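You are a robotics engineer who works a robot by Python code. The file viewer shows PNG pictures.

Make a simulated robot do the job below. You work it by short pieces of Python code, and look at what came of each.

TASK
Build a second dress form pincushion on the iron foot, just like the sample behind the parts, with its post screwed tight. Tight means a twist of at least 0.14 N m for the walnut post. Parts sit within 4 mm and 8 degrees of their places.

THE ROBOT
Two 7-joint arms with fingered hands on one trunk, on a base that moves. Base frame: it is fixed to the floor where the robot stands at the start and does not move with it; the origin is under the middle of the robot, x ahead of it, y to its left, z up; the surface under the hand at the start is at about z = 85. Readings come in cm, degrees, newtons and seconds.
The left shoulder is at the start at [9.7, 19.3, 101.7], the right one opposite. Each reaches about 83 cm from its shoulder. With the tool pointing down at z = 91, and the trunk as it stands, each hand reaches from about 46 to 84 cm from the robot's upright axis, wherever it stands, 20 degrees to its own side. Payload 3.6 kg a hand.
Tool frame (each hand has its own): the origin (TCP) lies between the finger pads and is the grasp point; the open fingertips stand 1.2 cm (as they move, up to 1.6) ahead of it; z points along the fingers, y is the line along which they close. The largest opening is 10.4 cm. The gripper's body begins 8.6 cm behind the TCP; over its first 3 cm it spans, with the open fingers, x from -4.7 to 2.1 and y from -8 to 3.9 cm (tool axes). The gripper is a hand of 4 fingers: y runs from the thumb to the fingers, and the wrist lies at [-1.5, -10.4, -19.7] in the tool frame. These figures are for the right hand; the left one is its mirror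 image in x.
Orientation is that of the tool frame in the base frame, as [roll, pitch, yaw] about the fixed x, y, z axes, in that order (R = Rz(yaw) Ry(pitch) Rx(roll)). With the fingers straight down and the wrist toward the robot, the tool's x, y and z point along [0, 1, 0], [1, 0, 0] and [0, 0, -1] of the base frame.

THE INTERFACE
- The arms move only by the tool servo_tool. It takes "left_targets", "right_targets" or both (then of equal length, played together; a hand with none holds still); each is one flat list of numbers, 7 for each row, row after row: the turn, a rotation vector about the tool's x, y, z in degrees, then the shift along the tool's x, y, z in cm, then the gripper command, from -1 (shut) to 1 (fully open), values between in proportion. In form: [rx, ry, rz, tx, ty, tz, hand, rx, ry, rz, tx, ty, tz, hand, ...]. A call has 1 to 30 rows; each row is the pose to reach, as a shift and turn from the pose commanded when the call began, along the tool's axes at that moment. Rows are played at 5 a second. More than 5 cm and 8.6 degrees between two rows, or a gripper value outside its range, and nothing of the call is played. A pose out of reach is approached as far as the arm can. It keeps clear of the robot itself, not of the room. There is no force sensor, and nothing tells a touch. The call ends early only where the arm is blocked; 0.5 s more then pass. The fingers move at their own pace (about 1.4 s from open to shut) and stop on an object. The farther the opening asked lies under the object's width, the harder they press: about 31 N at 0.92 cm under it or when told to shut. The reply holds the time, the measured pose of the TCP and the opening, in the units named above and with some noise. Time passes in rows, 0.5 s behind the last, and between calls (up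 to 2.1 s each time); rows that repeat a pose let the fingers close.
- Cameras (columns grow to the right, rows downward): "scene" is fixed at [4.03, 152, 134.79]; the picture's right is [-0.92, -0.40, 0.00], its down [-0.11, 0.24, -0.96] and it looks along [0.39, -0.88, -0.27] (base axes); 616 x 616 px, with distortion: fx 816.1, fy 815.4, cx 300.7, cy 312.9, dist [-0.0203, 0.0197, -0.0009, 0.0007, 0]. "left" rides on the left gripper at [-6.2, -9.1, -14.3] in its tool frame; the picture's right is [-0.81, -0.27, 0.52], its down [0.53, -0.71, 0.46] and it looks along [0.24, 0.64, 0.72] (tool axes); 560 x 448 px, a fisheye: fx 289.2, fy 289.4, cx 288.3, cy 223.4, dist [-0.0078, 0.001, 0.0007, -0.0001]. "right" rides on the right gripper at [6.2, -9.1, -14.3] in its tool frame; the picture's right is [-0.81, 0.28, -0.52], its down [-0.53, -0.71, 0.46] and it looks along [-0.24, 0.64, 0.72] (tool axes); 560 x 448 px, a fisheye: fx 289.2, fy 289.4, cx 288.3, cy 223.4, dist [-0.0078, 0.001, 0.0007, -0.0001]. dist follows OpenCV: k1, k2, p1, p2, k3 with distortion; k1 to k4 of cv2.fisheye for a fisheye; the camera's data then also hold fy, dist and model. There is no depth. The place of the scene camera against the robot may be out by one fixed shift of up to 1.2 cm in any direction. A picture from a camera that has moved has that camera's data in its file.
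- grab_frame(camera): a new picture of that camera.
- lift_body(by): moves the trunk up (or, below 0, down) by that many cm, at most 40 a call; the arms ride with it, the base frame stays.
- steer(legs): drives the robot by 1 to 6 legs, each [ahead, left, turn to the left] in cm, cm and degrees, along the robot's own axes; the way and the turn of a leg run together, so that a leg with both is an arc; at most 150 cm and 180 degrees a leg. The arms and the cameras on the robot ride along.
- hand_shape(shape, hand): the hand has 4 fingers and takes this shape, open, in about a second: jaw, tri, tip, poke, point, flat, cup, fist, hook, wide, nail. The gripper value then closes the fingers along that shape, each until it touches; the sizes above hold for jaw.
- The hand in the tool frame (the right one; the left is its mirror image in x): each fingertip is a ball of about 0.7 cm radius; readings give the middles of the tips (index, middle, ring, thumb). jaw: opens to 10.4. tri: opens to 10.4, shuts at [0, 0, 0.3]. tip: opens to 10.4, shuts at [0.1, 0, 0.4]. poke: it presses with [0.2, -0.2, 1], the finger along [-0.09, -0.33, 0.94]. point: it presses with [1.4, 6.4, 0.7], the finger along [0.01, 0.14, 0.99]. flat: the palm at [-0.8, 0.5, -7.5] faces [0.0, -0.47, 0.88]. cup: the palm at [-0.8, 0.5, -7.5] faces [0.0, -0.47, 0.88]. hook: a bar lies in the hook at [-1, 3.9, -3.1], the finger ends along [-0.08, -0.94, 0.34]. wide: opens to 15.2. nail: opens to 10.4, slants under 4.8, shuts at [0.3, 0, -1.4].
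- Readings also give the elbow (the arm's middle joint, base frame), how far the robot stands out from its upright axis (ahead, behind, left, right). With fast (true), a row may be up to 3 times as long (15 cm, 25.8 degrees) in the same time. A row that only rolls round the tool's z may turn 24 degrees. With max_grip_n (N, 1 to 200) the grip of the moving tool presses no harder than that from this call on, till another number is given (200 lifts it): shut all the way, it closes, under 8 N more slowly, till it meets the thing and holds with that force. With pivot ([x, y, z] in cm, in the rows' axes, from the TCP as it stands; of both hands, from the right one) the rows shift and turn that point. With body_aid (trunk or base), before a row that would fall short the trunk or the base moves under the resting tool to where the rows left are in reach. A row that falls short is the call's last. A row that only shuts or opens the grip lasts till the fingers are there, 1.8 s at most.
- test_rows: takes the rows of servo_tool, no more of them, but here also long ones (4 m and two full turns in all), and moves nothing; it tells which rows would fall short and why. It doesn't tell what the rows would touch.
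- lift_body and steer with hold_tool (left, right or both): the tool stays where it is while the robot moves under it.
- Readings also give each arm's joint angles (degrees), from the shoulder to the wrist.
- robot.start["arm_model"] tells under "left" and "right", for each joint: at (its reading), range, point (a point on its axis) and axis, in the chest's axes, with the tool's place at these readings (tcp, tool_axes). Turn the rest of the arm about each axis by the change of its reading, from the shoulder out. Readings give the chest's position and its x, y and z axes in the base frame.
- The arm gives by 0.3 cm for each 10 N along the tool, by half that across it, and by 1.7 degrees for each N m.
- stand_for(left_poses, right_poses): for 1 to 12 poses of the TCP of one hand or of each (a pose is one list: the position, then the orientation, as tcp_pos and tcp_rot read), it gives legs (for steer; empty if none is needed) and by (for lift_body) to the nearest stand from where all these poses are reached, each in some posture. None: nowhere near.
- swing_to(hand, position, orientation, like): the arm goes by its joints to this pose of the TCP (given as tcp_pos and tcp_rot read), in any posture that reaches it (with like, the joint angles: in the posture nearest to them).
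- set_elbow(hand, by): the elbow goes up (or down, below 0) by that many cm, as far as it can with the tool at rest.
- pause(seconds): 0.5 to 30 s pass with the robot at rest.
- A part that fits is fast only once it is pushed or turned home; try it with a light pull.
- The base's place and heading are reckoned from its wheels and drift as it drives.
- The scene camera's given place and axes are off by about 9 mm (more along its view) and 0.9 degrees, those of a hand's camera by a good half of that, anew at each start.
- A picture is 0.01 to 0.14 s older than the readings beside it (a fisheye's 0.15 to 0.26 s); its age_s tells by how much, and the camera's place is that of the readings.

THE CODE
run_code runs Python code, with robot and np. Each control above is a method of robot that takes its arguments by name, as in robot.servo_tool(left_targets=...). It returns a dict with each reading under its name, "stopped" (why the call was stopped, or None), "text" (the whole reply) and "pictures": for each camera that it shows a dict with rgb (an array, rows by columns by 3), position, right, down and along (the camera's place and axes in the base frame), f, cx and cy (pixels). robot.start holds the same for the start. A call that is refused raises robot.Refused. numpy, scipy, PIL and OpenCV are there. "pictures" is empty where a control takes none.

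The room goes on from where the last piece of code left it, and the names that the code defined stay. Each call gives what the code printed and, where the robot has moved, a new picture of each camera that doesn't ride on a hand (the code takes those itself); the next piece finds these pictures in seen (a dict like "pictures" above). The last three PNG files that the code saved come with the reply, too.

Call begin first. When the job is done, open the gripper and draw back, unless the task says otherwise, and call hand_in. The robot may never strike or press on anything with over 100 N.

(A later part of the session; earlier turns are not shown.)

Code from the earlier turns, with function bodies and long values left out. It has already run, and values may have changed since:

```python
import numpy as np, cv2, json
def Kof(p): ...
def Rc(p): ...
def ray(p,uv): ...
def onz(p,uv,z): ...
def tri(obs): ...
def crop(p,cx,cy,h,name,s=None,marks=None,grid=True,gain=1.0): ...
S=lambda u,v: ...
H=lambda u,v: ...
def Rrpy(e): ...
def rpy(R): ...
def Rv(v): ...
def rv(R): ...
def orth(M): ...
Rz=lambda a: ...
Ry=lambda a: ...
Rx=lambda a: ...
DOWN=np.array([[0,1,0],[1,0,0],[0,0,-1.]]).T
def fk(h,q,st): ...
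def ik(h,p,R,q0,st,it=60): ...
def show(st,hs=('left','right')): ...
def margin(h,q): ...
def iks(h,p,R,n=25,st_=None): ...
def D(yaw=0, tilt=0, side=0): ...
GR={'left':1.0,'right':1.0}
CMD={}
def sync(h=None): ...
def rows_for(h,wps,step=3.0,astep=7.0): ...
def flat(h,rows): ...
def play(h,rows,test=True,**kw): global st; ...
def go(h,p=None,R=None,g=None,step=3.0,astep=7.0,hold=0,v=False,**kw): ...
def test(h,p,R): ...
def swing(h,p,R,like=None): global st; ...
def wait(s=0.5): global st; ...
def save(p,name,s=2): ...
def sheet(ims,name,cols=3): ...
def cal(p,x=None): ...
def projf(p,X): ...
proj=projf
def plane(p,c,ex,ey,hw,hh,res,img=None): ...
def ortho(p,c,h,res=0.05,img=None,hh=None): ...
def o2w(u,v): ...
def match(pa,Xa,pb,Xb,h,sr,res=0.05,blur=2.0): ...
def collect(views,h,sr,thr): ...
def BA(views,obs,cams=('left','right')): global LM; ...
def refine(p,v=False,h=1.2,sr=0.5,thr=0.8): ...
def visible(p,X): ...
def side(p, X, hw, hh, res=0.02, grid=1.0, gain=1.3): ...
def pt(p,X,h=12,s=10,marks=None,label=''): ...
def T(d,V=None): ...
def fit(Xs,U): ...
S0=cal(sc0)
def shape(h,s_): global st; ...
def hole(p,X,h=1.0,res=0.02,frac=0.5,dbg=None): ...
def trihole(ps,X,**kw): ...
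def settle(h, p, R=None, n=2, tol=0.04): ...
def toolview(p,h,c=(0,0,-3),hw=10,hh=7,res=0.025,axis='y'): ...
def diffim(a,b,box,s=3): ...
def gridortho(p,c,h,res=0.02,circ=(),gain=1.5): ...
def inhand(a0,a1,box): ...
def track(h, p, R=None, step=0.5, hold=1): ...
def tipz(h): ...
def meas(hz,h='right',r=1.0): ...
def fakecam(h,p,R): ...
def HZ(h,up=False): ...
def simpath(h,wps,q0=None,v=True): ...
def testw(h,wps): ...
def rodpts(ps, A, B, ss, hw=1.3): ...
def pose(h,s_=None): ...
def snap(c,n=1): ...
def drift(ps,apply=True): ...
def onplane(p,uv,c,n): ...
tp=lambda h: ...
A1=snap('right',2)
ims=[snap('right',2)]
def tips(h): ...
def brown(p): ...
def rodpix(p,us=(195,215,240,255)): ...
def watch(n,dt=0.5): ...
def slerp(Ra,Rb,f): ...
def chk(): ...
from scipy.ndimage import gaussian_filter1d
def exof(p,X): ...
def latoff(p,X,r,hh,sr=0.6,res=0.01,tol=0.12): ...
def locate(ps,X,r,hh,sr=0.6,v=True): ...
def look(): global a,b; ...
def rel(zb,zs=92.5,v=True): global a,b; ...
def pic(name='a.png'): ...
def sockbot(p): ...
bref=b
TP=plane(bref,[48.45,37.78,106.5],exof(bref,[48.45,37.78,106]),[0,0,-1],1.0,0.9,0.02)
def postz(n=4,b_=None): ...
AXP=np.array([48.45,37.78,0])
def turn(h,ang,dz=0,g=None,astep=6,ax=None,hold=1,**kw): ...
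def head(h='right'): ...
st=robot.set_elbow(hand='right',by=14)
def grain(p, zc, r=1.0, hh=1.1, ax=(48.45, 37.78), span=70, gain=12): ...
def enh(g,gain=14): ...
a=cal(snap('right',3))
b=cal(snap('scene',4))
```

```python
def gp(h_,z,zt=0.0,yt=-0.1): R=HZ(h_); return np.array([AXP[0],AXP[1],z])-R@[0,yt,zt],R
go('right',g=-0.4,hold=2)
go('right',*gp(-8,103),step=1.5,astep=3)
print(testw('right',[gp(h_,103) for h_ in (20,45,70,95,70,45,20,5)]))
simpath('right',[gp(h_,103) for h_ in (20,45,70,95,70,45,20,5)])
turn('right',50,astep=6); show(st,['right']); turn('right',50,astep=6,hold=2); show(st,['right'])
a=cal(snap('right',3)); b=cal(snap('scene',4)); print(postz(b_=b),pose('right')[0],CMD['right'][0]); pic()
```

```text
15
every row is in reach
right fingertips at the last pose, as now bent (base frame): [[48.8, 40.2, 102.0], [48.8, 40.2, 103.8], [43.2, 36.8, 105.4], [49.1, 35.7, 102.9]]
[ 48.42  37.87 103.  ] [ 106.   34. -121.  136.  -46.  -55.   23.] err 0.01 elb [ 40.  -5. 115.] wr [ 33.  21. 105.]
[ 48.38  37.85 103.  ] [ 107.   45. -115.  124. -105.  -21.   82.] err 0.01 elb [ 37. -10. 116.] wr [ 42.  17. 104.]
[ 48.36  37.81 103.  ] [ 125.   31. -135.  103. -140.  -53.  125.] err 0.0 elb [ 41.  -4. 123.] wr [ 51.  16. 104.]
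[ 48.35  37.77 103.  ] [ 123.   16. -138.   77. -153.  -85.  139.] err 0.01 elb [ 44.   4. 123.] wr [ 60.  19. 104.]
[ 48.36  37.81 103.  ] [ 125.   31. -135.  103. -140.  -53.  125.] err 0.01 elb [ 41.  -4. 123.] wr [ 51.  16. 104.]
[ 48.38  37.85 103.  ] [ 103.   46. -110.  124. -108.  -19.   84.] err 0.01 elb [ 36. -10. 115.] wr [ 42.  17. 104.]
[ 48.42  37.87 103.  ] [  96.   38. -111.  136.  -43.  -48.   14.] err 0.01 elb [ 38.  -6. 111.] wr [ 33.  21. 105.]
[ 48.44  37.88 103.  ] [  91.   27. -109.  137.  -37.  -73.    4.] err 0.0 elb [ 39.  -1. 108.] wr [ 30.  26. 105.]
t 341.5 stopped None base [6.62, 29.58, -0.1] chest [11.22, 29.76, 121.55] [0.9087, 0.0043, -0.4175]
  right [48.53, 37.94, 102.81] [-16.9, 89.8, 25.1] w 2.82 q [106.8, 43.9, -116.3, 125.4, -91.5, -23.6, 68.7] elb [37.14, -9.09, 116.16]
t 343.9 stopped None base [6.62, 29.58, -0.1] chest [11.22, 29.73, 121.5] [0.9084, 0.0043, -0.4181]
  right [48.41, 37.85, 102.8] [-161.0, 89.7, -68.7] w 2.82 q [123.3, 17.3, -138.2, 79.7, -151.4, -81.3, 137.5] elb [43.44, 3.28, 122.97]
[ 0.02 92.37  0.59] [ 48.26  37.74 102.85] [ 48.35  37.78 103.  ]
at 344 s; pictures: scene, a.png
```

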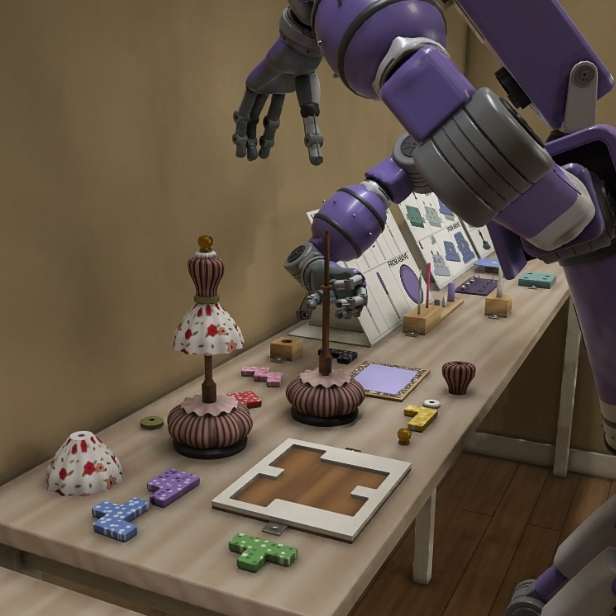

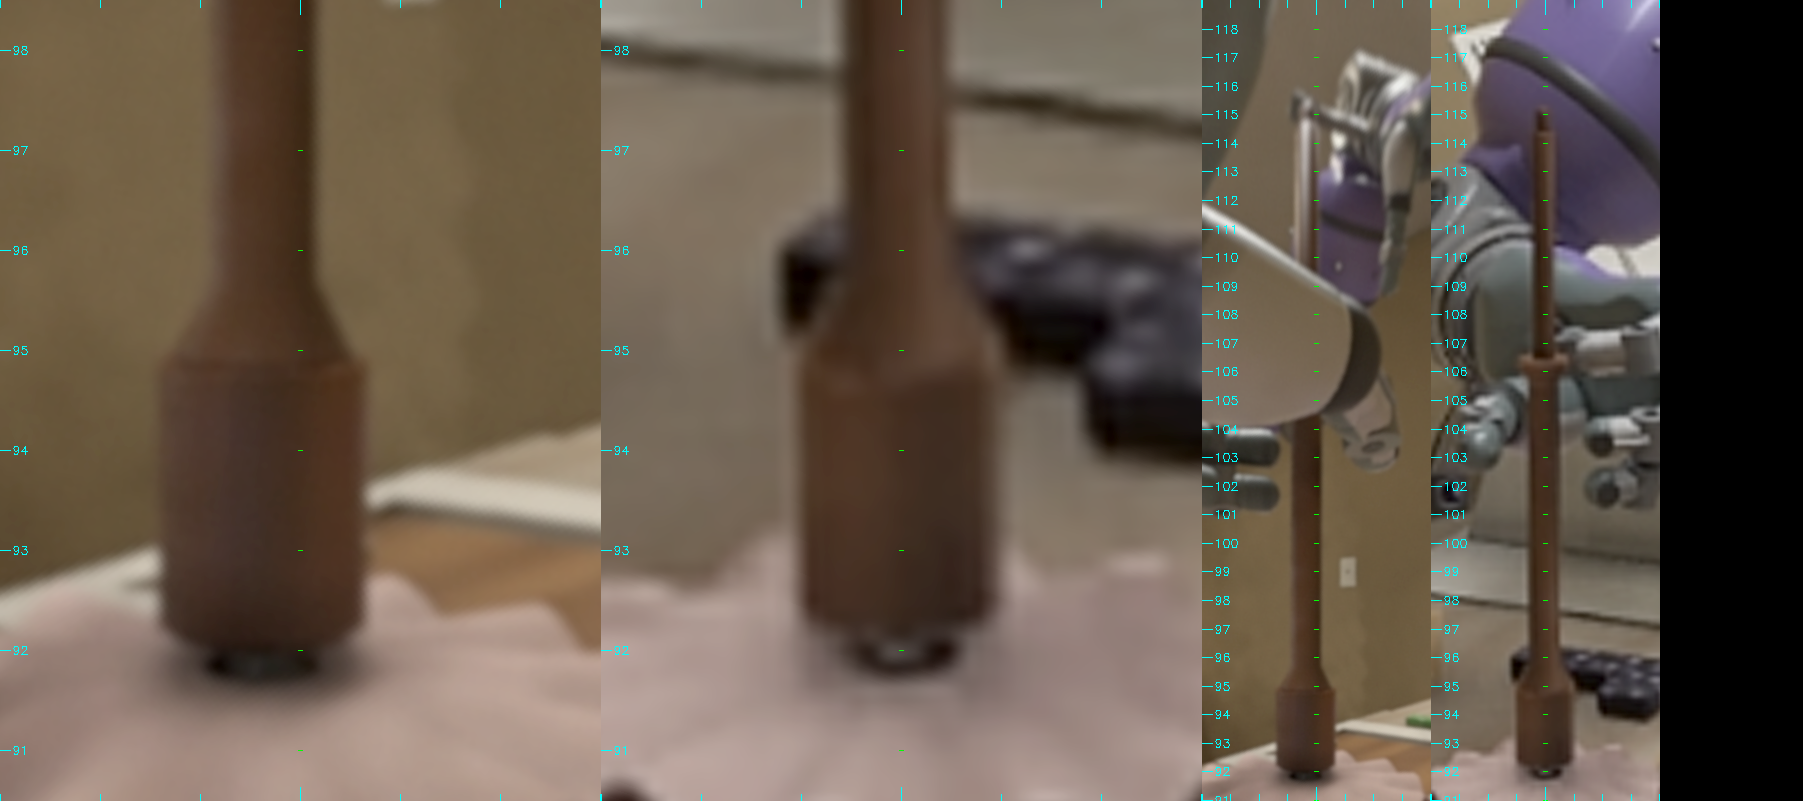

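```python
def toolcam(h,rgb):
    c=cal(fakecam(h,np.zeros(3),np.eye(3))); c['rgb']=rgb; return c
def edgepair(g,r,sr,res,tol):
    g=np.log(g.astype(float)+15); G=np.sqrt(np.linalg.norm(gaussian_filter1d(g,4,axis=1,order=1),axis=2)).mean(0); n=len(G)//2
    rr,uu=np.meshgrid(np.arange(r*(1-tol),r*(1+tol),res/4),np.arange(-sr,sr,res/2)); xs=np.arange(len(G))
    S_=np.interp(n+(uu-rr)/res,xs,G)*np.interp(n+(uu+rr)/res,xs,G); k=S_.argmax(); return uu.ravel()[k],rr.ravel()[k]
def inpost(p,xs=2.4,xk=None):
    c=toolcam('right',p['rgb']); d=-c['position'].copy(); d[0]=0; d/=np.linalg.norm(d); ex=np.array([0,-d[2],d[1]])
    o=[edgepair(plane(c,[xs,0,0],ex,[1,0,0],1.6,0.6,0.01),0.52,0.7,0.01,0.15)]
    if xk: o.append(edgepair(plane(c,[xk,0,0],ex,[1,0,0],2.2,0.7,0.01),1.03,0.8,0.01,0.08))
    return np.array(o).ravel()
print('good',inpost(ims[3],2.4,5.5),'failed',inpost(A1,2.4,5.5))
np.set_printoptions(precision=3)
for i in range(6):
    a=snap('right',3); p,R=pose('right'); print(head(),inpost(a,2.6,p[2]-93.8),R.T@(np.r_[AXP[:2],p[2]]-p))
    if i<5: turn('right',-18,hold=2)
np.set_printoptions(precision=2)
```

```text
good [0.4  0.52 0.58 1.02] failed [0.44 0.49 0.39 0.99]
92.2 [-0.055  0.507 -0.08   1.03 ] [ 0.    -0.192  0.03 ]
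74.2 [-0.05  0.53 -0.08  1.03] [ 0.    -0.215 -0.025]
55.9 [-0.095  0.525 -0.12   1.03 ] [-0.    -0.06  -0.035]
37.8 [-0.04   0.52  -0.085  1.025] [-0.    -0.078  0.016]
20.1 [0.095 0.515 0.075 1.035] [ 0.    -0.099 -0.026]
1.9 [0.17 0.52 0.15 1.03] [-0.    -0.176  0.114]
at 350 s; pictures: scene
```

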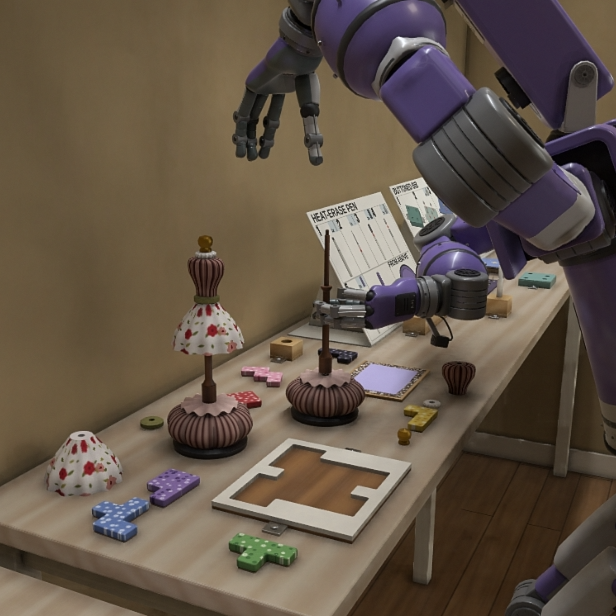

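```python
def gp2(h_,z): return gp(h_,z,zt=np.interp(h_,[0,20,40],[-0.1,-0.07,0]),yt=np.interp(h_,[0,20,40],[0.05,0.0,-0.1]))
def arc(h0,h1,z0,z1,g,astep=6,hold=1,**kw):
    n=int(np.ceil(abs(h1-h0)/astep)); rows=[gp2(h0+(h1-h0)*i/n,z0+(z1-z0)*i/n)+(g,) for i in range(1,n+1)]
    return play('right',rows+[rows[-1]]*hold,**kw)
def gr_tool(p):
    P_,R_=p['tcp']; c=cal(p); o=inpost(p,2.6,P_[2]-93.6); ax=AXP[:2]
    X=np.r_[AXP[:2],93.6]; u_,r_,ex=latoff(c,X,1.03,0.6,0.7,tol=0.06); return grain(c,93.6,r=r_,hh=0.9,ax=(X+ex*u_)[:2],span=65)
TP0=TP
def stroke(F=8,z=103,press=0.3,h0=92,h1=8,log=True,n=3):
    hs=head(); arc(hs,h0,CMD['right'][0][2],z,-0.45,astep=8,hold=2)
    go('right',g=-0.72,hold=1,max_grip_n=F); go('right',g=-1,hold=4,max_grip_n=F)
    go('right',CMD['right'][0]-[0,0,press],hold=1); G=[]
    hh=np.linspace(h0,h1,n+1)
    for k in range(n+1):
        if k: arc(hh[k-1],hh[k],z-press-0.03*(k-1),z-press-0.03*k,-1,astep=5)
        p=snap('right',5); G.append(gr_tool(p))
        if log: print(' ',head(),inpost(p,2.6),tips('right'),st['right_gripper_width'])
    z1=postz(); go('right',g=-0.45,hold=3); z2=postz(); print('post',z1,z2,'elbow',st['right_elbow'])
    return G
G=stroke()
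sheet([cv2.resize(enh(g,12),None,fx=3,fy=3) for g in G],'a.png',2)
```

```text
92.2 [-0.62  0.49] [[0.95, 0.41, 0.41], [-0.96, 0.09, 0.4], [0.11, -0.44, 0.28]] 0.0
  64.0 [-0.65  0.56] [[0.95, 0.41, 0.41], [-0.96, 0.09, 0.4], [0.02, -0.57, 0.25]] 0.0
  35.8 [-0.66  0.53] [[0.95, 0.41, 0.41], [-0.96, 0.09, 0.4], [0.02, -0.57, 0.25]] 0.0
  8.1 [-0.68  0.53] [[0.95, 0.41, 0.41], [-0.96, 0.09, 0.4], [0.02, -0.57, 0.25]] 0.0
post [-0.8  93.43  0.15] [ 0.   92.45  0.97] elbow [38.6, -2.53, 108.21]
at 364 s; pictures: scene, a.png
```

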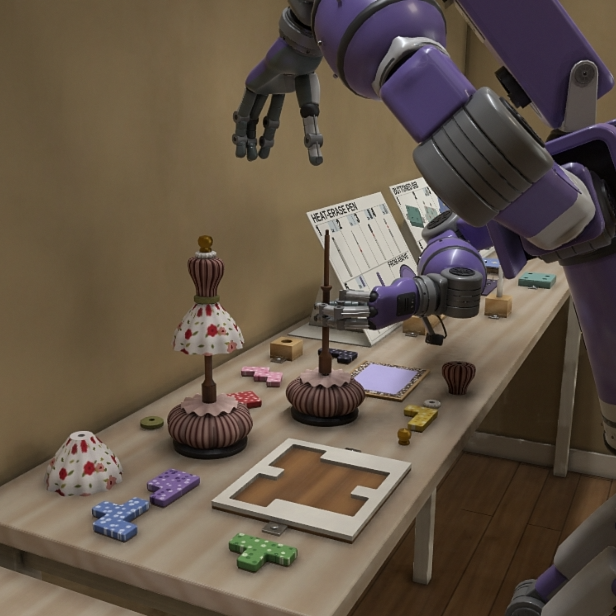

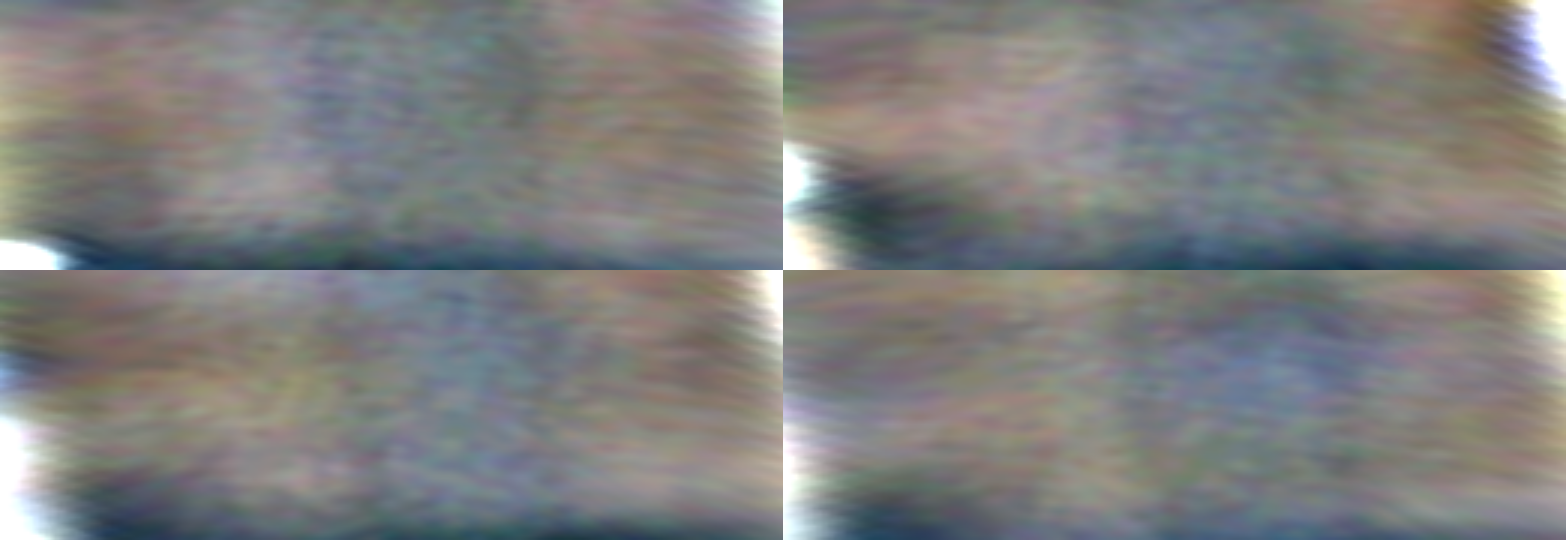

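```python
EL=55
def OB(yaw,e=None):
    e=EL if e is None else e
    return Rz(yaw)@Rx(90-e)@DOWN
print(OB(0))
def sp(yaw,z,zt=0.37,yt=-0.12,xt=0.0,back=0):
    R=OB(yaw); return np.array([AXP[0],AXP[1],z])-R@[xt,yt,zt+back],R
go('right',g=-0.2,hold=1)
go('right',CMD['right'][0]+CMD['right'][1]@[-2,0,-4.5],step=1.5)
wps=[([48,26,107],HZ(25)),([50,20,106],D(90)),sp(60,93.7,back=12),sp(60,93.7),sp(80,93.7),sp(40,93.7),sp(0,93.7),sp(-25,93.7),sp(-45,93.7)]
simpath('right',wps); print(testw('right',wps))
```

```text
[[ 0.    1.    0.  ]
 [ 0.82  0.    0.57]
 [ 0.57  0.   -0.82]]
[ 48.  26. 107.] [ 111.   70. -118.  142.  -77.  -23.   52.] err 2.08 elb [ 27. -18. 118.] wr [ 35.   8. 108.]
[ 50.  20. 106.] [ 153.   47. -129.  112.  141.  -46.  -53.] err 1.54 elb [ 32. -11. 133.] wr [ 51.  10. 126.]
[ 54.65  34.34 103.83] [ 134.   26. -122.   86.  162.  -43.  -27.] err 0.0 elb [ 41.  -1. 129.] wr [ 60.  19. 119.]
[48.69 37.78 94.  ] [ 125.   23. -126.   97.  158.  -24.  -29.] err 0.0 elb [ 43.   1. 124.] wr [ 54.  22. 109.]
[48.68 37.86 94.  ] [ 119.   17. -119.   80.  157.  -49.  -41.] err 0.0 elb [ 44.   4. 122.] wr [ 59.  25. 109.]
[48.68 37.69 94.  ] [ 134.   22. -136.  111.  160.    2.  -14.] err 0.0 elb [ 42.   1. 128.] wr [ 49.  21. 109.]
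[48.57 37.57 94.  ] [ 132.   19. -145.  127.  162.   47.    6.] err 4.99 elb [ 43.   2. 127.] wr [ 40.  20. 105.]
[48.47 37.54 94.  ] [ 124.   25. -145.  130.  162.   57.   12.] err 14.13 elb [ 42.  -1. 123.] wr [ 37.  18. 102.]
[48.38 37.55 94.  ] [ 102.    7. -104.  123.   30. -113.  169.] err 15.55 elb [ 44.  10. 113.] wr [ 32.  36. 109.]
19
right hand would fall short: row 1, 2, 3, 4, 5, 6, 7, 8, 9, 10 (row 1: joint 4 at its end (1 is at the shoulder); short by 5.8 cm and 8.0 degrees; another posture of the arm reaches the last pose; with body_aid the robot looks for a place from which the rows are in reach)
right fingertips at the last pose, as now bent (base frame): [[51.6, 36.5, 93.8], [50.6, 35.5, 92.8], [44.7, 34.5, 96.8], [47.1, 39.9, 93.4]]
at 366 s; pictures: scene
```

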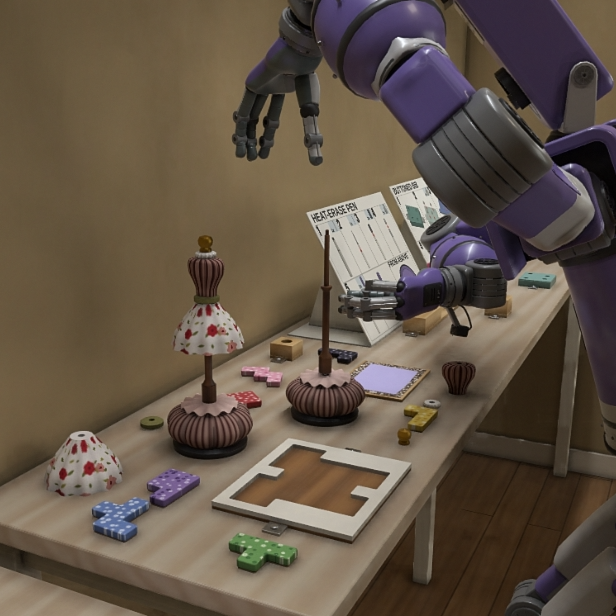

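```python
o=iks('right',*sp(20,93.7),40)
seen_=[]
for m,q,e in o[:14]: print(round(m),np.round(q),e.round())
q0=[q for m,q,e in o if q[5]<0 and q[0]>40 and q[1]<90 and q[4]>-20][0]
print('down'); simpath('right',[sp(y,93.7) for y in (20,0,-20,-35)],q0)
print('up'); q1=simpath('right',[sp(y,93.7) for y in (40,60,80)]+[sp(60,93.7),sp(60,93.7,back=12),([56,22,122],D(60))],q0)
print('from here')
def arcw(ang):
    p0,R0=CMD['right']; return (Rz(ang)@(p0-AXP)+AXP,Rz(ang)@R0)
wps=[arcw(20),arcw(40),([54,27,108],HZ(48)),([58,22,124],HZ(48))]
simpath('right',wps); print(testw('right',wps))
```

```text
22 [ 114.   34. -113.  122.   32.  -36.  112.] [ 41.  -5. 119.]
22 [ 91.  38. -86. 122.  41. -49.  87.] [ 38.  -6. 110.]
22 [ 50.  18. -40. 122.  38. -77.  49.] [28.  2. 94.]
22 [ 42.   6. -28. 122.  32. -86.  36.] [25.  9. 91.]
22 [ 86.  37. -81. 122.  41. -51.  83.] [ 37.  -6. 108.]
22 [  61.   28.  -53.  122. -139.   67. -118.] [32. -2. 99.]
22 [  70.   33.  -63.  122. -138.   61. -110.] [ 34.  -4. 102.]
22 [  63.   29.  -55.  122. -139.   66. -117.] [32. -3. 99.]
22 [ 48.  16. -37. 122.  36. -79.  46.] [27.  4. 93.]
20 [ 107.   36. -104.  122. -144.   40.  -78.] [ 40.  -6. 116.]
19 [ 109.   36. -106.  122. -145.   39.  -75.] [ 40.  -5. 117.]
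14 [ 35.  -9. -18. 122.  24. -94.  20.] [22. 16. 91.]
10 [ 121.   32. -120.  122. -154.   33.  -58.] [ 41.  -4. 122.]
3 [ 127.   28. -127.  122. -161.   30.  -45.] [ 42.  -2. 125.]
down
[48.64 37.62 94.  ] [ 114.   34. -113.  122.   32.  -36.  112.] err 0.0 elb [ 41.  -5. 119.] wr [ 43.  22. 109.]
[48.57 37.57 94.  ] [ 105.   31. -105.  129.   22.  -64.  130.] err 0.01 elb [ 41.  -3. 115.] wr [ 38.  25. 109.]
[48.49 37.54 94.  ] [ 100.   22. -102.  130.   19.  -90.  145.] err 0.0 elb [ 42.   2. 112.] wr [ 34.  29. 109.]
[48.43 37.54 94.  ] [  96.   14.  -99.  127.   21. -107.  155.] err 0.01 elb [ 43.   6. 110.] wr [ 33.  33. 109.]
up
[48.68 37.69 94.  ] [ 132.   24. -133.  111.   53.   -3.   91.] err 0.0 elb [ 42.  -0. 127.] wr [ 49.  21. 109.]
[48.69 37.78 94.  ] [ 137.   12. -144.   97.   28.   25.  111.] err 0.0 elb [ 43.   6. 130.] wr [ 54.  22. 109.]
[48.68 37.86 94.  ] [ 133.    5. -144.   80.   17.   48.  112.] err 0.01 elb [ 44.  10. 128.] wr [ 59.  25. 109.]
[48.69 37.78 94.  ] [ 136.   13. -143.   97.   25.   25.  114.] err 0.0 elb [ 43.   5. 130.] wr [ 54.  22. 109.]
[ 54.65  34.34 103.83] [ 146.   15. -145.   86.   18.   43.  127.] err 0.02 elb [ 41.   4. 134.] wr [ 60.  19. 119.]
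[ 56.  22. 122.] [ 168.   22. -145.   78.   -6.   61.  134.] err 5.04 elb [ 33.   0. 143.] wr [ 59.  12. 141.]
from here
[ 44.57  35.68 104.61] [ 100.   47. -114.  142.  -52.  -37.   21.] err 1.11 elb [ 35. -11. 113.] wr [ 32.  17. 106.]
[ 45.52  34.48 104.61] [ 110.   54. -117.  130. -121.  -21.   98.] err 0.0 elb [ 34. -13. 118.] wr [ 40.  13. 106.]
[ 54.  27. 108.] [ 132.   55. -134.  115. -139.  -41.  128.] err 0.0 elb [ 33. -14. 124.] wr [ 49.   5. 109.]
[ 58.  22. 124.] [ 159.   56. -139.  106. -146.  -50.  159.] err 0.0 elb [ 29. -14. 132.] wr [ 53.   0. 125.]
5
every row is in reach
right fingertips at the last pose, as now bent (base frame): [[56.8, 24.4, 122.7], [56.8, 24.4, 124.4], [55.3, 17.6, 126.1], [60.9, 20.6, 123.6]]
at 366 s; pictures: scene
```

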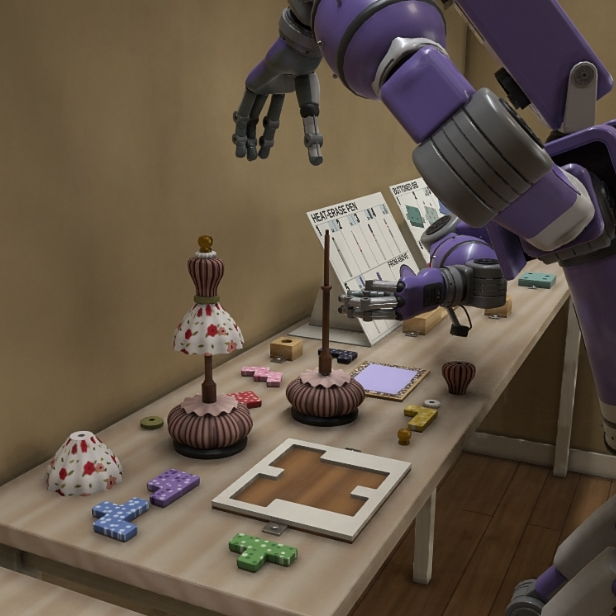

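```python
wps=[arcw(20),arcw(40),([54,27,108],HZ(48)),([62,20,111],HZ(15)),([58,20,108],D(70)),([53,22,104],OB(20)),sp(20,93.7,back=12)]
simpath('right',wps); t=testw('right',wps); print(t)
if t.startswith('every'):
    for p,R in wps: go('right',p,R,step=2.5,astep=6); print(pose('right')[0],np.round(st['right_joint angles']),st['right_elbow'])
    print(testw('right',[sp(20,93.7)]+[sp(y,93.7) for y in (45,70,45,20,0,-20)]))
    wait(0.5); a=refine(snap('right',3),True); save(a,'r.png')
```

```text
[ 44.57  35.68 104.61] [ 100.   47. -114.  142.  -52.  -37.   21.] err 1.11 elb [ 35. -11. 113.] wr [ 32.  17. 106.]
[ 45.52  34.48 104.61] [ 110.   54. -117.  130. -121.  -21.   98.] err 0.0 elb [ 34. -13. 118.] wr [ 40.  13. 106.]
[ 54.  27. 108.] [ 132.   55. -134.  115. -139.  -41.  128.] err 0.0 elb [ 33. -14. 124.] wr [ 49.   5. 109.]
[ 62.  20. 111.] [ 111.   67. -102.  123.  -77.  -13.   68.] err 0.01 elb [ 28. -17. 119.] wr [ 46.   5. 112.]
[ 58.  20. 108.] [ 151.   42. -127.  100.  135.  -43.  -35.] err 0.01 elb [ 34.  -9. 134.] wr [ 56.  10. 128.]
[ 53.  22. 104.] [ 157.   51. -145.  121.  111.  -12.   40.] err 0.01 elb [ 31. -13. 133.] wr [ 47.   7. 119.]
[ 50.99  31.15 103.83] [ 145.   42. -128.  126.   60.  -20.   98.] err 0.02 elb [ 36.  -9. 131.] wr [ 45.  16. 119.]
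14
every row is in reach
right fingertips at the last pose, as now bent (base frame): [[53.9, 33.2, 103.6], [54.3, 31.9, 102.7], [52.7, 26.2, 106.6], [48.9, 30.6, 103.2]]
[ 45.02  35.8  104.19] [  96.   48. -110.  141.  -50.  -35.   18.] [34.43, -10.52, 112.73]
[ 46.02  34.66 104.28] [ 108.   53. -115.  129. -124.  -21.  100.] [33.98, -12.49, 117.1]
[ 54.53  27.19 107.78] [ 130.   54. -132.  113. -140.  -41.  130.] [33.1, -13.54, 123.84]
[ 62.55  20.09 110.65] [ 109.   66. -100.  121.  -78.  -12.   68.] [28.55, -17.09, 118.45]
[ 58.41  20.01 107.66] [ 143.   44. -118.   98.  127.  -48.  -31.] [35.58, -9.28, 130.91]
[ 53.58  22.07 103.82] [ 140.   59. -124.  120.   97.  -24.   48.] [30.51, -14.85, 127.16]
[ 51.46  31.29 103.56] [ 134.   46. -117.  124.   64.  -27.   88.] [35.92, -9.98, 127.28]
11
every row is in reach
right fingertips at the last pose, as now bent (base frame): [[52.0, 37.7, 93.8], [51.6, 36.4, 92.8], [46.6, 33.0, 96.8], [46.5, 38.9, 93.4]]
refine 6 [-0.03 -0.07  0.09  0.16 -0.11 -0.1 ] 0.07
at 381 s; pictures: scene, r.png
```

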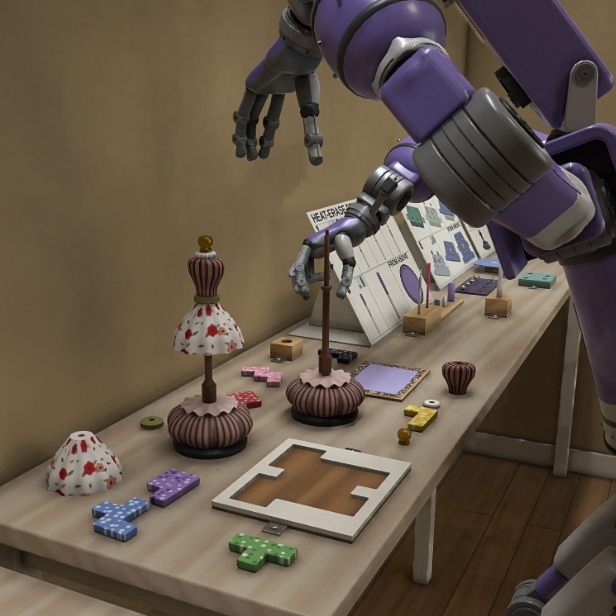

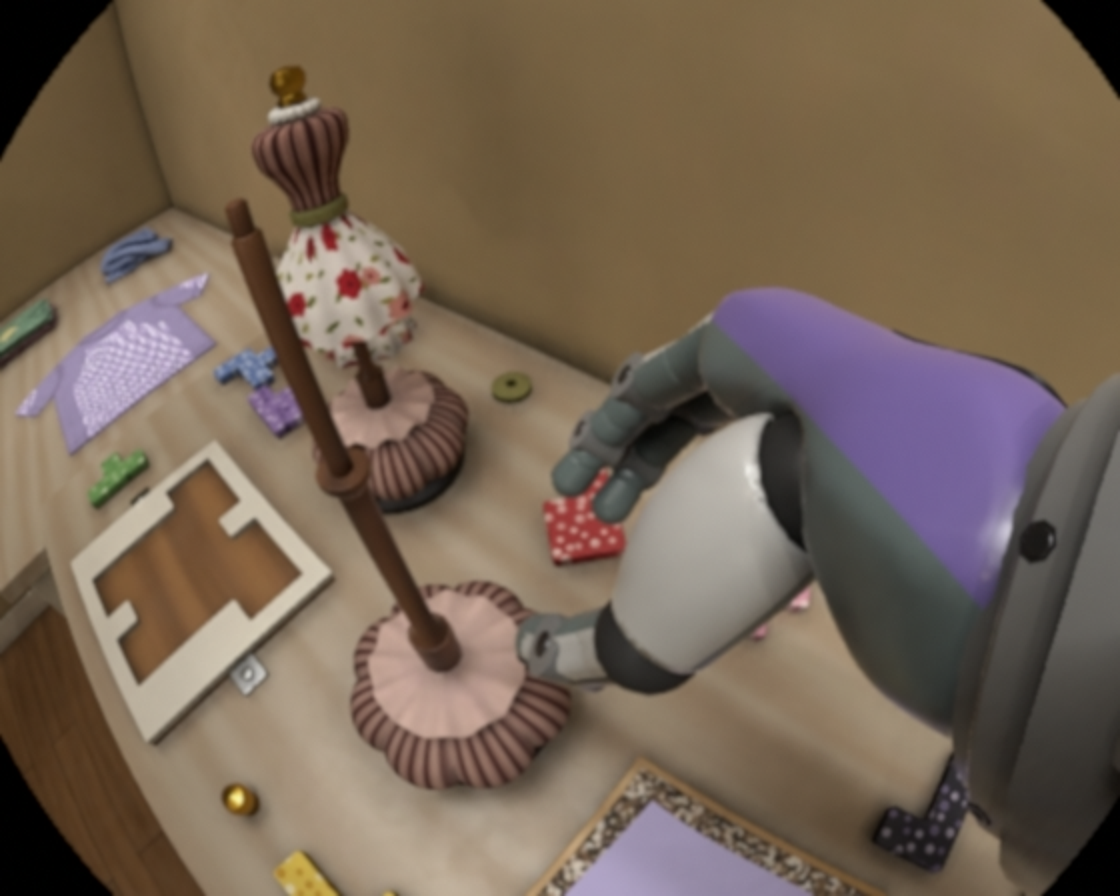

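```python
def resync(h,n=3):
    # set CMD to the mean measured pose (free air)
    CMD[h]=pose(h)
resync('right')
go('right',*sp(20,93.8,back=3),step=1.5,hold=1); print(pose('right')[0]-CMD['right'][0])
go('right',*sp(20,93.8),step=1,hold=2); print(pose('right')[0]-CMD['right'][0],rv(pose('right')[1]@CMD['right'][1].T),st['right_elbow'])
a=cal(snap('right',3)); b=cal(snap('scene',4))
def sockpic(name='a.png'):
    sheet([pt(a,np.r_[AXP[:2],93.8],60,6,marks=list(tp('right'))+[np.r_[AXP[:2],z] for z in (92,93.8,95,100)]),pt(b,np.r_[AXP[:2],93.8],30,12,marks=list(tp('right'))+[np.r_[AXP[:2],z] for z in (92,93.8,95)])],name,2)
sockpic()
def sockhand(p,zs=97):
    # lateral offset and apparent radius of the post, seen by the hand camera, against where the grip expects it
    c=cal(p); X=np.r_[AXP[:2],zs]; ex=exof(c,X); return np.array(edgepair(plane(c,X,ex,[0,0,-1],1.6,0.8,0.01),0.52,0.7,0.01,0.15)),ex
print(sockhand(snap('right',2),99))
```

```text
[-0.01 -0.28 -0.17]
[ 0.11 -0.14 -0.13] [-0.4  -0.06  0.06] [40.46, -4.75, 118.08]
(array([0.2 , 0.52]), array([ 0.67, -0.74,  0.  ]))
at 384 s; pictures: scene, a.png
```

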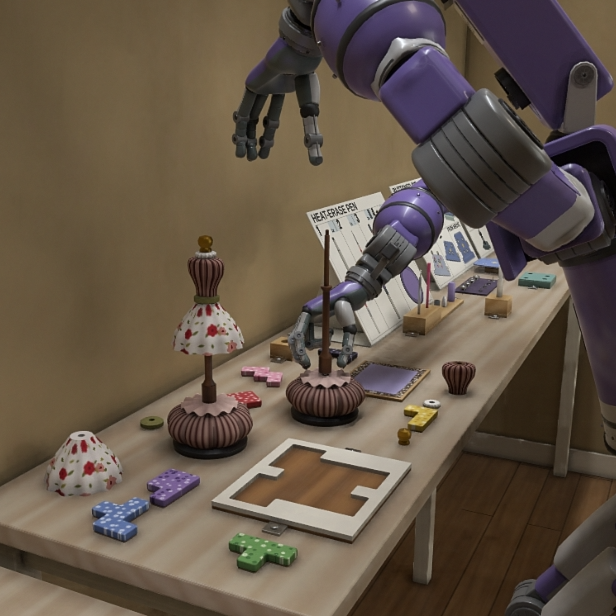

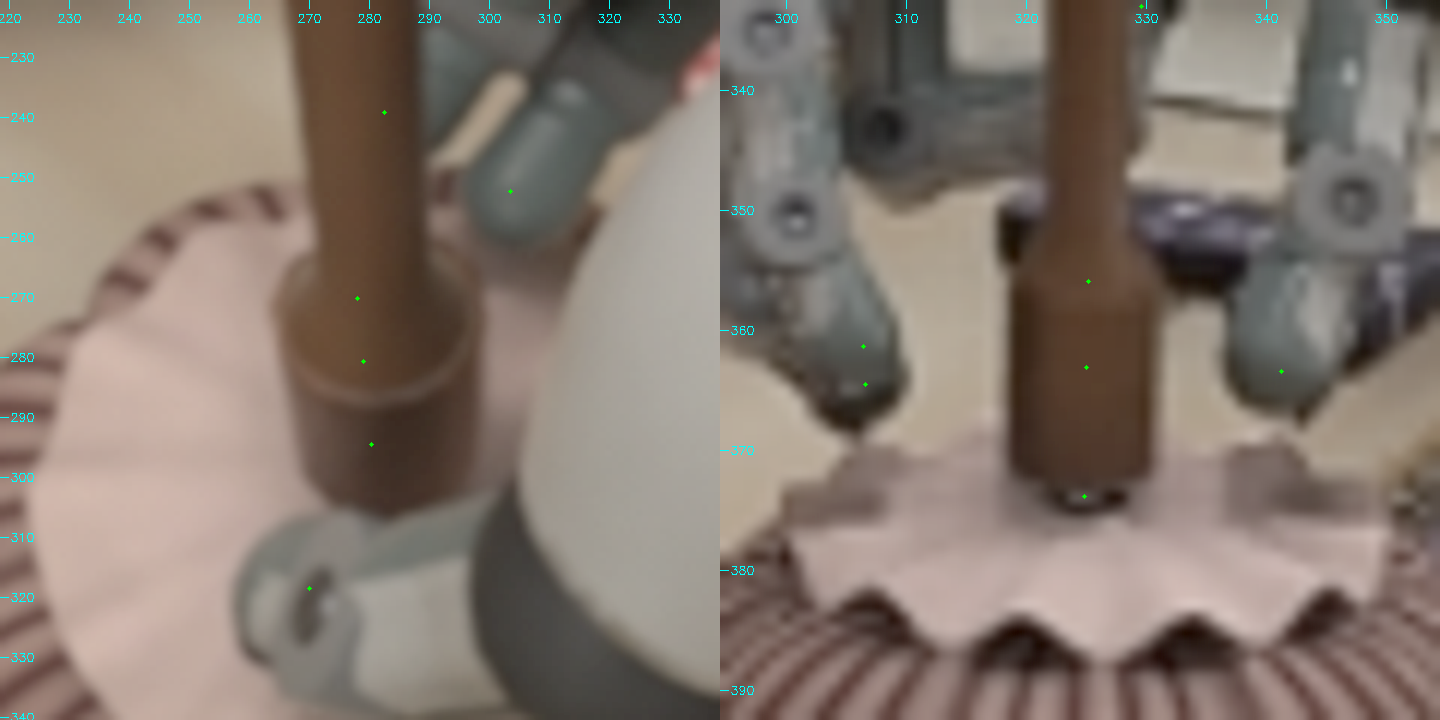

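```python
def socktool(p):
    # post offset in the tool frame as seen by the hand camera (lateral), and apparent socket radius
    c=toolcam('right',p['rgb']); up=OB(0).T@[0,0,1.]; c0=np.array([0,-0.12,0.37]); d=c0-c['position']; d-=up*(d@up); d/=np.linalg.norm(d); ex=np.cross(d,up)
    o1=edgepair(plane(c,c0+up*4,ex,-up,1.6,0.8,0.01),0.52,0.7,0.01,0.15); o2=edgepair(plane(c,c0+up*0.5,ex,-up,2.0,0.4,0.01),1.03,0.6,0.01,0.08)
    return np.array(o1+o2)
def sarc(y0,y1,z0,z1,g,astep=6,hold=1,**kw):
    n=max(1,int(np.ceil(abs(y1-y0)/astep))); rows=[spc(y0+(y1-y0)*i/n,z0+(z1-z0)*i/n)+(g,) for i in range(1,n+1)]
    return play('right',rows+[rows[-1]]*hold,**kw)
spc=sp
YAW=20
for y in (45,70,55,40,25,10,-5,-20):
    sarc(YAW,y,93.8,93.8,-0.2,hold=2); YAW=y; a=snap('right',2); R=Rz(y)
    print(y,socktool(a),R.T@(pose('right')[0]-CMD['right'][0]),np.round(st['right_joint angles']),st['right_elbow'])
```

```text
45 [0.04 0.51 0.04 1.05] [-0.04 -0.15 -0.11] [ 138.   17. -142.  108.   62.    9.   86.] [42.1, 3.25, 130.01]
70 [0.16 0.51 0.06 0.95] [ 0.03 -0.01 -0.1 ] [ 134.    8. -145.   88.   22.   37.  112.] [43.3, 8.04, 129.35]
55 [0.07 0.51 0.08 1.04] [ 0.06 -0.05 -0.1 ] [ 134.   16. -140.  100.   19.   18.  121.] [42.34, 3.59, 128.93]
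40 [0.11 0.52 0.13 1.08] [-0.03 -0.03 -0.02] [ 133.   23. -135.  110.   24.   -1.  122.] [42.05, 0.38, 127.84]
25 [0.14 0.52 0.15 1.05] [-0.08 -0.05 -0.02] [ 127.   29. -127.  120.   24.  -23.  126.] [41.7, -2.22, 124.89]
10 [0.11 0.53 0.11 1.08] [-0.01 -0.03 -0.05] [ 121.   29. -121.  126.   21.  -44.  136.] [41.66, -2.32, 122.59]
-5 [0.17 0.53 0.17 1.07] [-0.02  0.05 -0.15] [ 117.   25. -117.  130.   21.  -65.  147.] [42.6, -0.04, 120.82]
-20 [0.2  0.52 0.18 1.05] [-0.06 -0.06 -0.17] [ 108.   20. -109.  130.   22.  -87.  152.] [43.4, 2.61, 116.21]
at 395 s; pictures: scene
```

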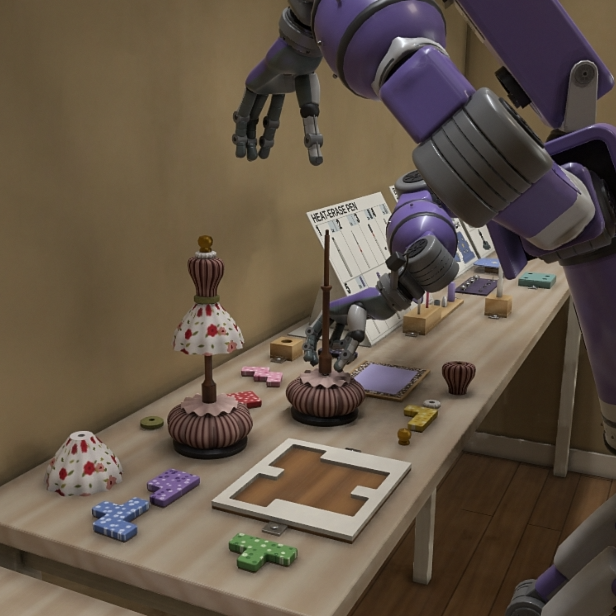

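```python
def spc(y,z):
    p,R=sp(y,z); return p+Rz(y)@[0.02,-np.interp(y,[-20,10,70],[0.18,0.12,0.07]),0],R
TT=plane(bref,[48.45,37.78,115.4],exof(bref,[48.45,37.78,106]),[0,0,-1],0.7,0.7,0.02)
def tipz(b_=None,n=5):
    b_=b_ or cal(snap('scene',n)); ex=exof(b_,[48.45,37.78,106]); g=plane(b_,[48.45,37.78,115.0],ex,[0,0,-1],1.0,1.2,0.01).astype(float).mean(2)
    u_,r_=edgepair(plane(b_,[48.45,37.78,113.2],ex,[0,0,-1],1.5,0.5,0.01),0.36,0.8,0.01,0.15)
    k=int(round(100+u_/0.01)); pr=g[:,max(0,k-8):k+9].mean(1); dz=gaussian_filter1d(pr,5,order=1)
    return np.array([u_,115.0+(120-dz.argmin())*0.01])
print(tipz(bref),tipz())
def grip(F): go('right',g=-0.5,hold=1,max_grip_n=F); go('right',g=-1,hold=4,max_grip_n=F)
def sstroke(F=10,z=93.8,press=0.15,y0=70,y1=-20,n=3,log=True):
    global YAW
    sarc(YAW,y0,z,z,-0.2,astep=8,hold=2); grip(F); ps=[]
    if press: go('right',*spc(y0,z-press),hold=1)
    yy=np.linspace(y0,y1,n+1)
    for k in range(n+1):
        if k: sarc(yy[k-1],yy[k],z-press-0.02*(k-1),z-press-0.02*k,-1,astep=5)
        p=snap('right',4); ps.append(p)
        if log: print(' ',yy[k],socktool(p),tips('right'),st['right_gripper_width'],Rz(-yy[k])@(pose('right')[0]-CMD['right'][0]),rv(pose('right')[1]@CMD['right'][1].T))
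    YAW=y1; go('right',g=-0.2,hold=3); print('tip',tipz(),postz(),'elbow',st['right_elbow'])
    return ps
ps=sstroke()
sheet([crop(p,280,265,55,None,s=4,gain=1.5) for p in ps],'a.png',4)
```

```text
[ -0.03 115.62] [ -0.06 115.23]
  70.0 [ 0.03  0.51 -0.07  0.95] [[0.79, 1.18, 0.48], [-0.88, 1.1, 0.37], [-0.01, -1.69, 0.36]] 1.47 [ 0.04 -0.01 -0.17] [-0.16  0.27 -0.12]
  40.0 [ 0.05  0.52 -0.08  0.95] [[0.79, 1.18, 0.48], [-0.88, 1.1, 0.37], [-0.14, -1.73, 0.24]] 1.48 [ 0.    0.04 -0.05] [-0.08 -0.06 -0.4 ]
  10.0 [ 0.01  0.52 -0.13  0.95] [[0.97, 1.21, 0.41], [-0.85, 0.94, 0.31], [0.0, -1.64, 0.24]] 1.43 [-0.03 -0.16 -0.06] [-0.2  -0.03 -0.4 ]
  -20.0 [-0.01  0.52 -0.14  0.95] [[0.97, 1.21, 0.41], [-0.85, 0.94, 0.31], [0.0, -1.64, 0.24]] 1.43 [ 0.   -0.06 -0.03] [-0.03 -0.08 -0.15]
tip [ -0.05 115.17] [ 0.   92.43  0.98] elbow [43.31, 2.45, 115.74]
at 409 s; pictures: scene, a.png
```

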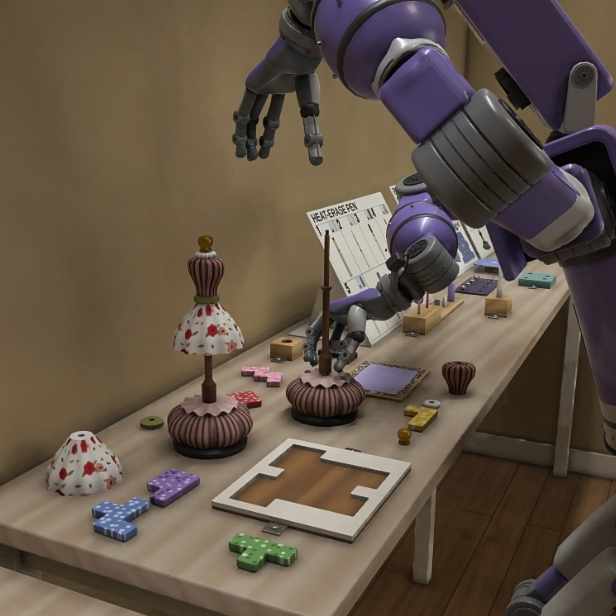

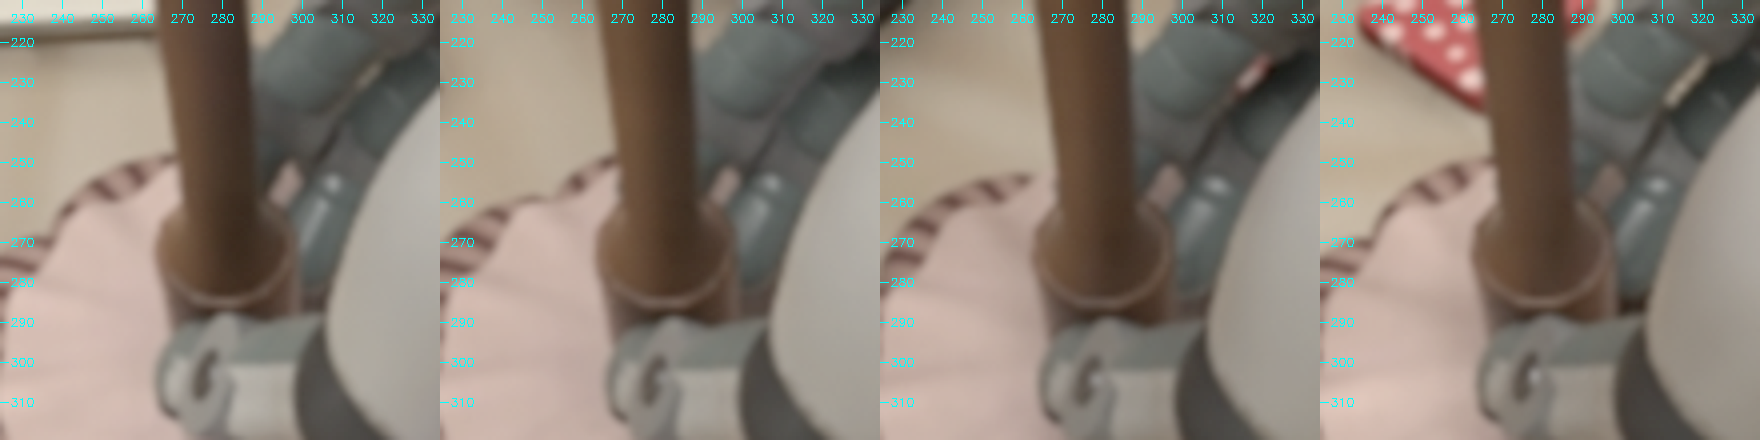

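```python
for i in range(3):
    ps=sstroke(z=93.75-0.05*i,n=1)
b=cal(snap('scene',5)); sheet([side(b,[48.45,37.78,91],7,6,0.02),side(b,[59.46,55.7,91],7,6,0.02)],'a.png',2)
```

```text
70.0 [-0.05  0.52 -0.15  0.95] [[0.84, 1.22, 0.43], [-0.93, 0.97, 0.3], [0.01, -1.82, 0.28]] 1.44 [-0.03  0.   -0.07] [-0.2   0.18 -0.32]
  -20.0 [-0.09  0.52 -0.09  1.09] [[0.79, 1.2, 0.35], [-0.83, 1.0, 0.41], [0.01, -1.69, 0.33]] 1.28 [ 0.01 -0.33 -0.13] [-0.16  0.15 -0.24]
tip [ -0.04 115.16] [ 0.   92.41  0.98] elbow [42.89, 2.64, 116.18]
  70.0 [ 0.02  0.52 -0.09  0.95] [[0.91, 1.18, 0.26], [-0.8, 1.01, 0.26], [-0.09, -1.86, 0.35]] 1.53 [-0.03  0.04  0.04] [-0.12  0.15 -0.28]
  -20.0 [ 0.01  0.52 -0.12  0.95] [[0.91, 1.18, 0.26], [-0.99, 1.07, 0.43], [-0.08, -1.76, 0.28]] 1.51 [-0.07 -0.05  0.01] [-0.39 -0.21 -0.42]
tip [ -0.04 115.13] [ 0.   92.37  0.99] elbow [43.21, 2.6, 115.93]
  70.0 [ 0.08  0.51 -0.03  0.95] [[0.87, 1.03, 0.42], [-0.9, 1.11, 0.35], [0.0, -1.8, 0.31]] 1.41 [-0.13  0.04  0.03] [-0.53 -0.02 -0.05]
  -20.0 [ 0.03  0.52 -0.1   0.95] [[0.87, 1.03, 0.42], [-0.91, 1.1, 0.44], [-0.05, -1.74, 0.31]] 1.27 [ 0.1  -0.07 -0.16] [-0.43 -0.02 -0.41]
tip [ -0.05 115.13] [ 0.   92.35  0.98] elbow [43.33, 2.48, 115.87]
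at 450 s; pictures: scene, a.png
```

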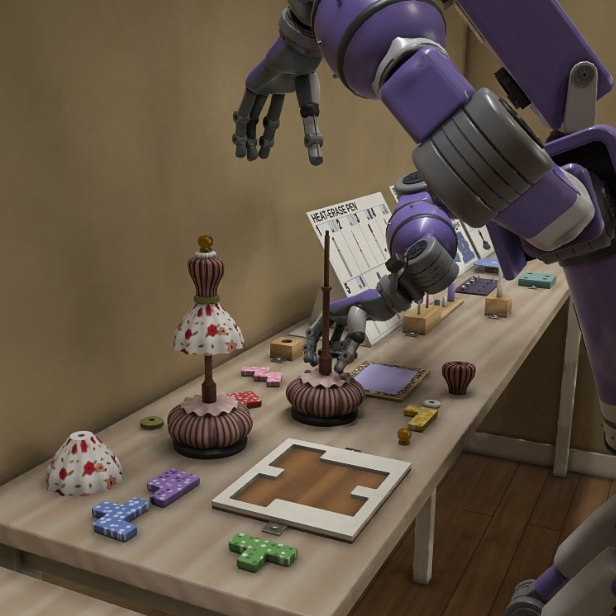

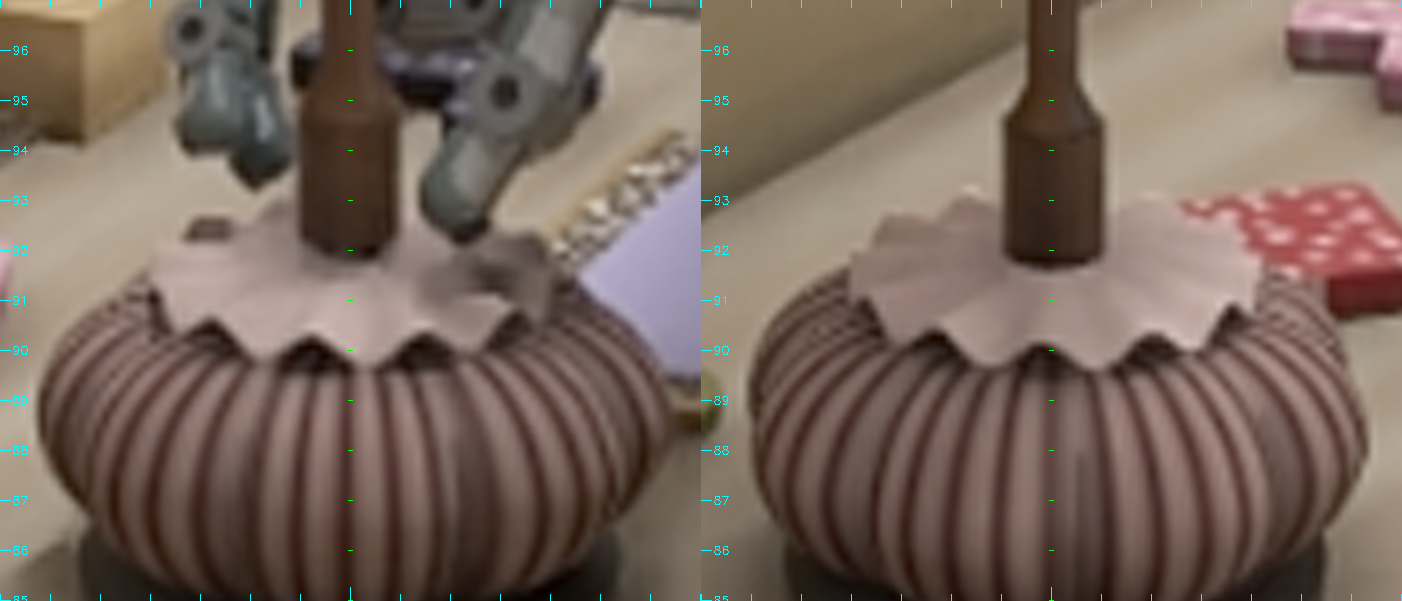

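```python
def cushg(b_): return grain(b_,88.4,r=6.1,hh=0.7,span=55).mean(2)
CG0=cushg(b)
def cushrot(b_=None):
    b_=b_ or cal(snap('scene',3)); g=cushg(b_); M=cv2.matchTemplate(g,CG0[5:-5,50:-50],cv2.TM_CCOEFF_NORMED); j,i=np.unravel_index(M.argmax(),M.shape); return (i-50)*0.5,round(float(M.max()),2)
LOG=[]
def run(n,F=10):
    for i in range(n):
        z=max(93.55,postz()[1]+1.3); sstroke(F=F,z=z,press=0.08,n=1,log=False); b_=cal(snap('scene',6)); c=cushrot(b_); LOG.append((postz(b_=b_)[1],tipz(b_)[1])); print('   cushion',c,tips('right'))
        if abs(c[0])>2 or c[1]<0.9: break
        if len(LOG)>=3 and LOG[-3][0]-LOG[-1][0]<0.01: break
run(6)
```

```text
tip [ -0.06 115.05] [ 0.   92.33  0.99] elbow [43.05, 2.54, 116.01]
   cushion (np.float64(0.0), 1.0) [[0.95, 2.74, 0.44], [-0.95, 2.71, 0.4], [0.05, -2.83, 0.34]]
tip [ -0.05 115.03] [ 0.   92.29  0.98] elbow [43.15, 2.38, 116.01]
   cushion (np.float64(0.0), 1.0) [[0.85, 2.78, 0.42], [-0.86, 2.81, 0.37], [0.04, -2.9, 0.28]]
tip [ -0.06 115.01] [ 0.   92.25  0.99] elbow [43.23, 2.54, 115.76]
   cushion (np.float64(0.0), 1.0) [[0.95, 2.7, 0.37], [-0.9, 2.79, 0.4], [0.0, -2.97, 0.27]]
tip [ -0.06 115.  ] [ 0.   92.21  0.98] elbow [43.16, 2.38, 115.61]
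   cushion (np.float64(0.0), 0.99) [[0.94, 2.82, 0.47], [-0.79, 2.73, 0.38], [-0.01, -2.87, 0.31]]
tip [ -0.07 114.93] [ 0.   92.19  0.98] elbow [43.13, 2.23, 115.7]
   cushion (np.float64(0.0), 0.99) [[1.0, 2.87, 0.41], [-0.85, 2.87, 0.39], [-0.16, -2.93, 0.27]]
tip [ -0.07 114.88] [ 0.   92.17  0.97] elbow [43.53, 2.32, 115.26]
   cushion (np.float64(0.0), 0.99) [[0.88, 2.82, 0.48], [-0.77, 2.79, 0.37], [-0.03, -2.92, 0.34]]
at 529 s; pictures: scene
```

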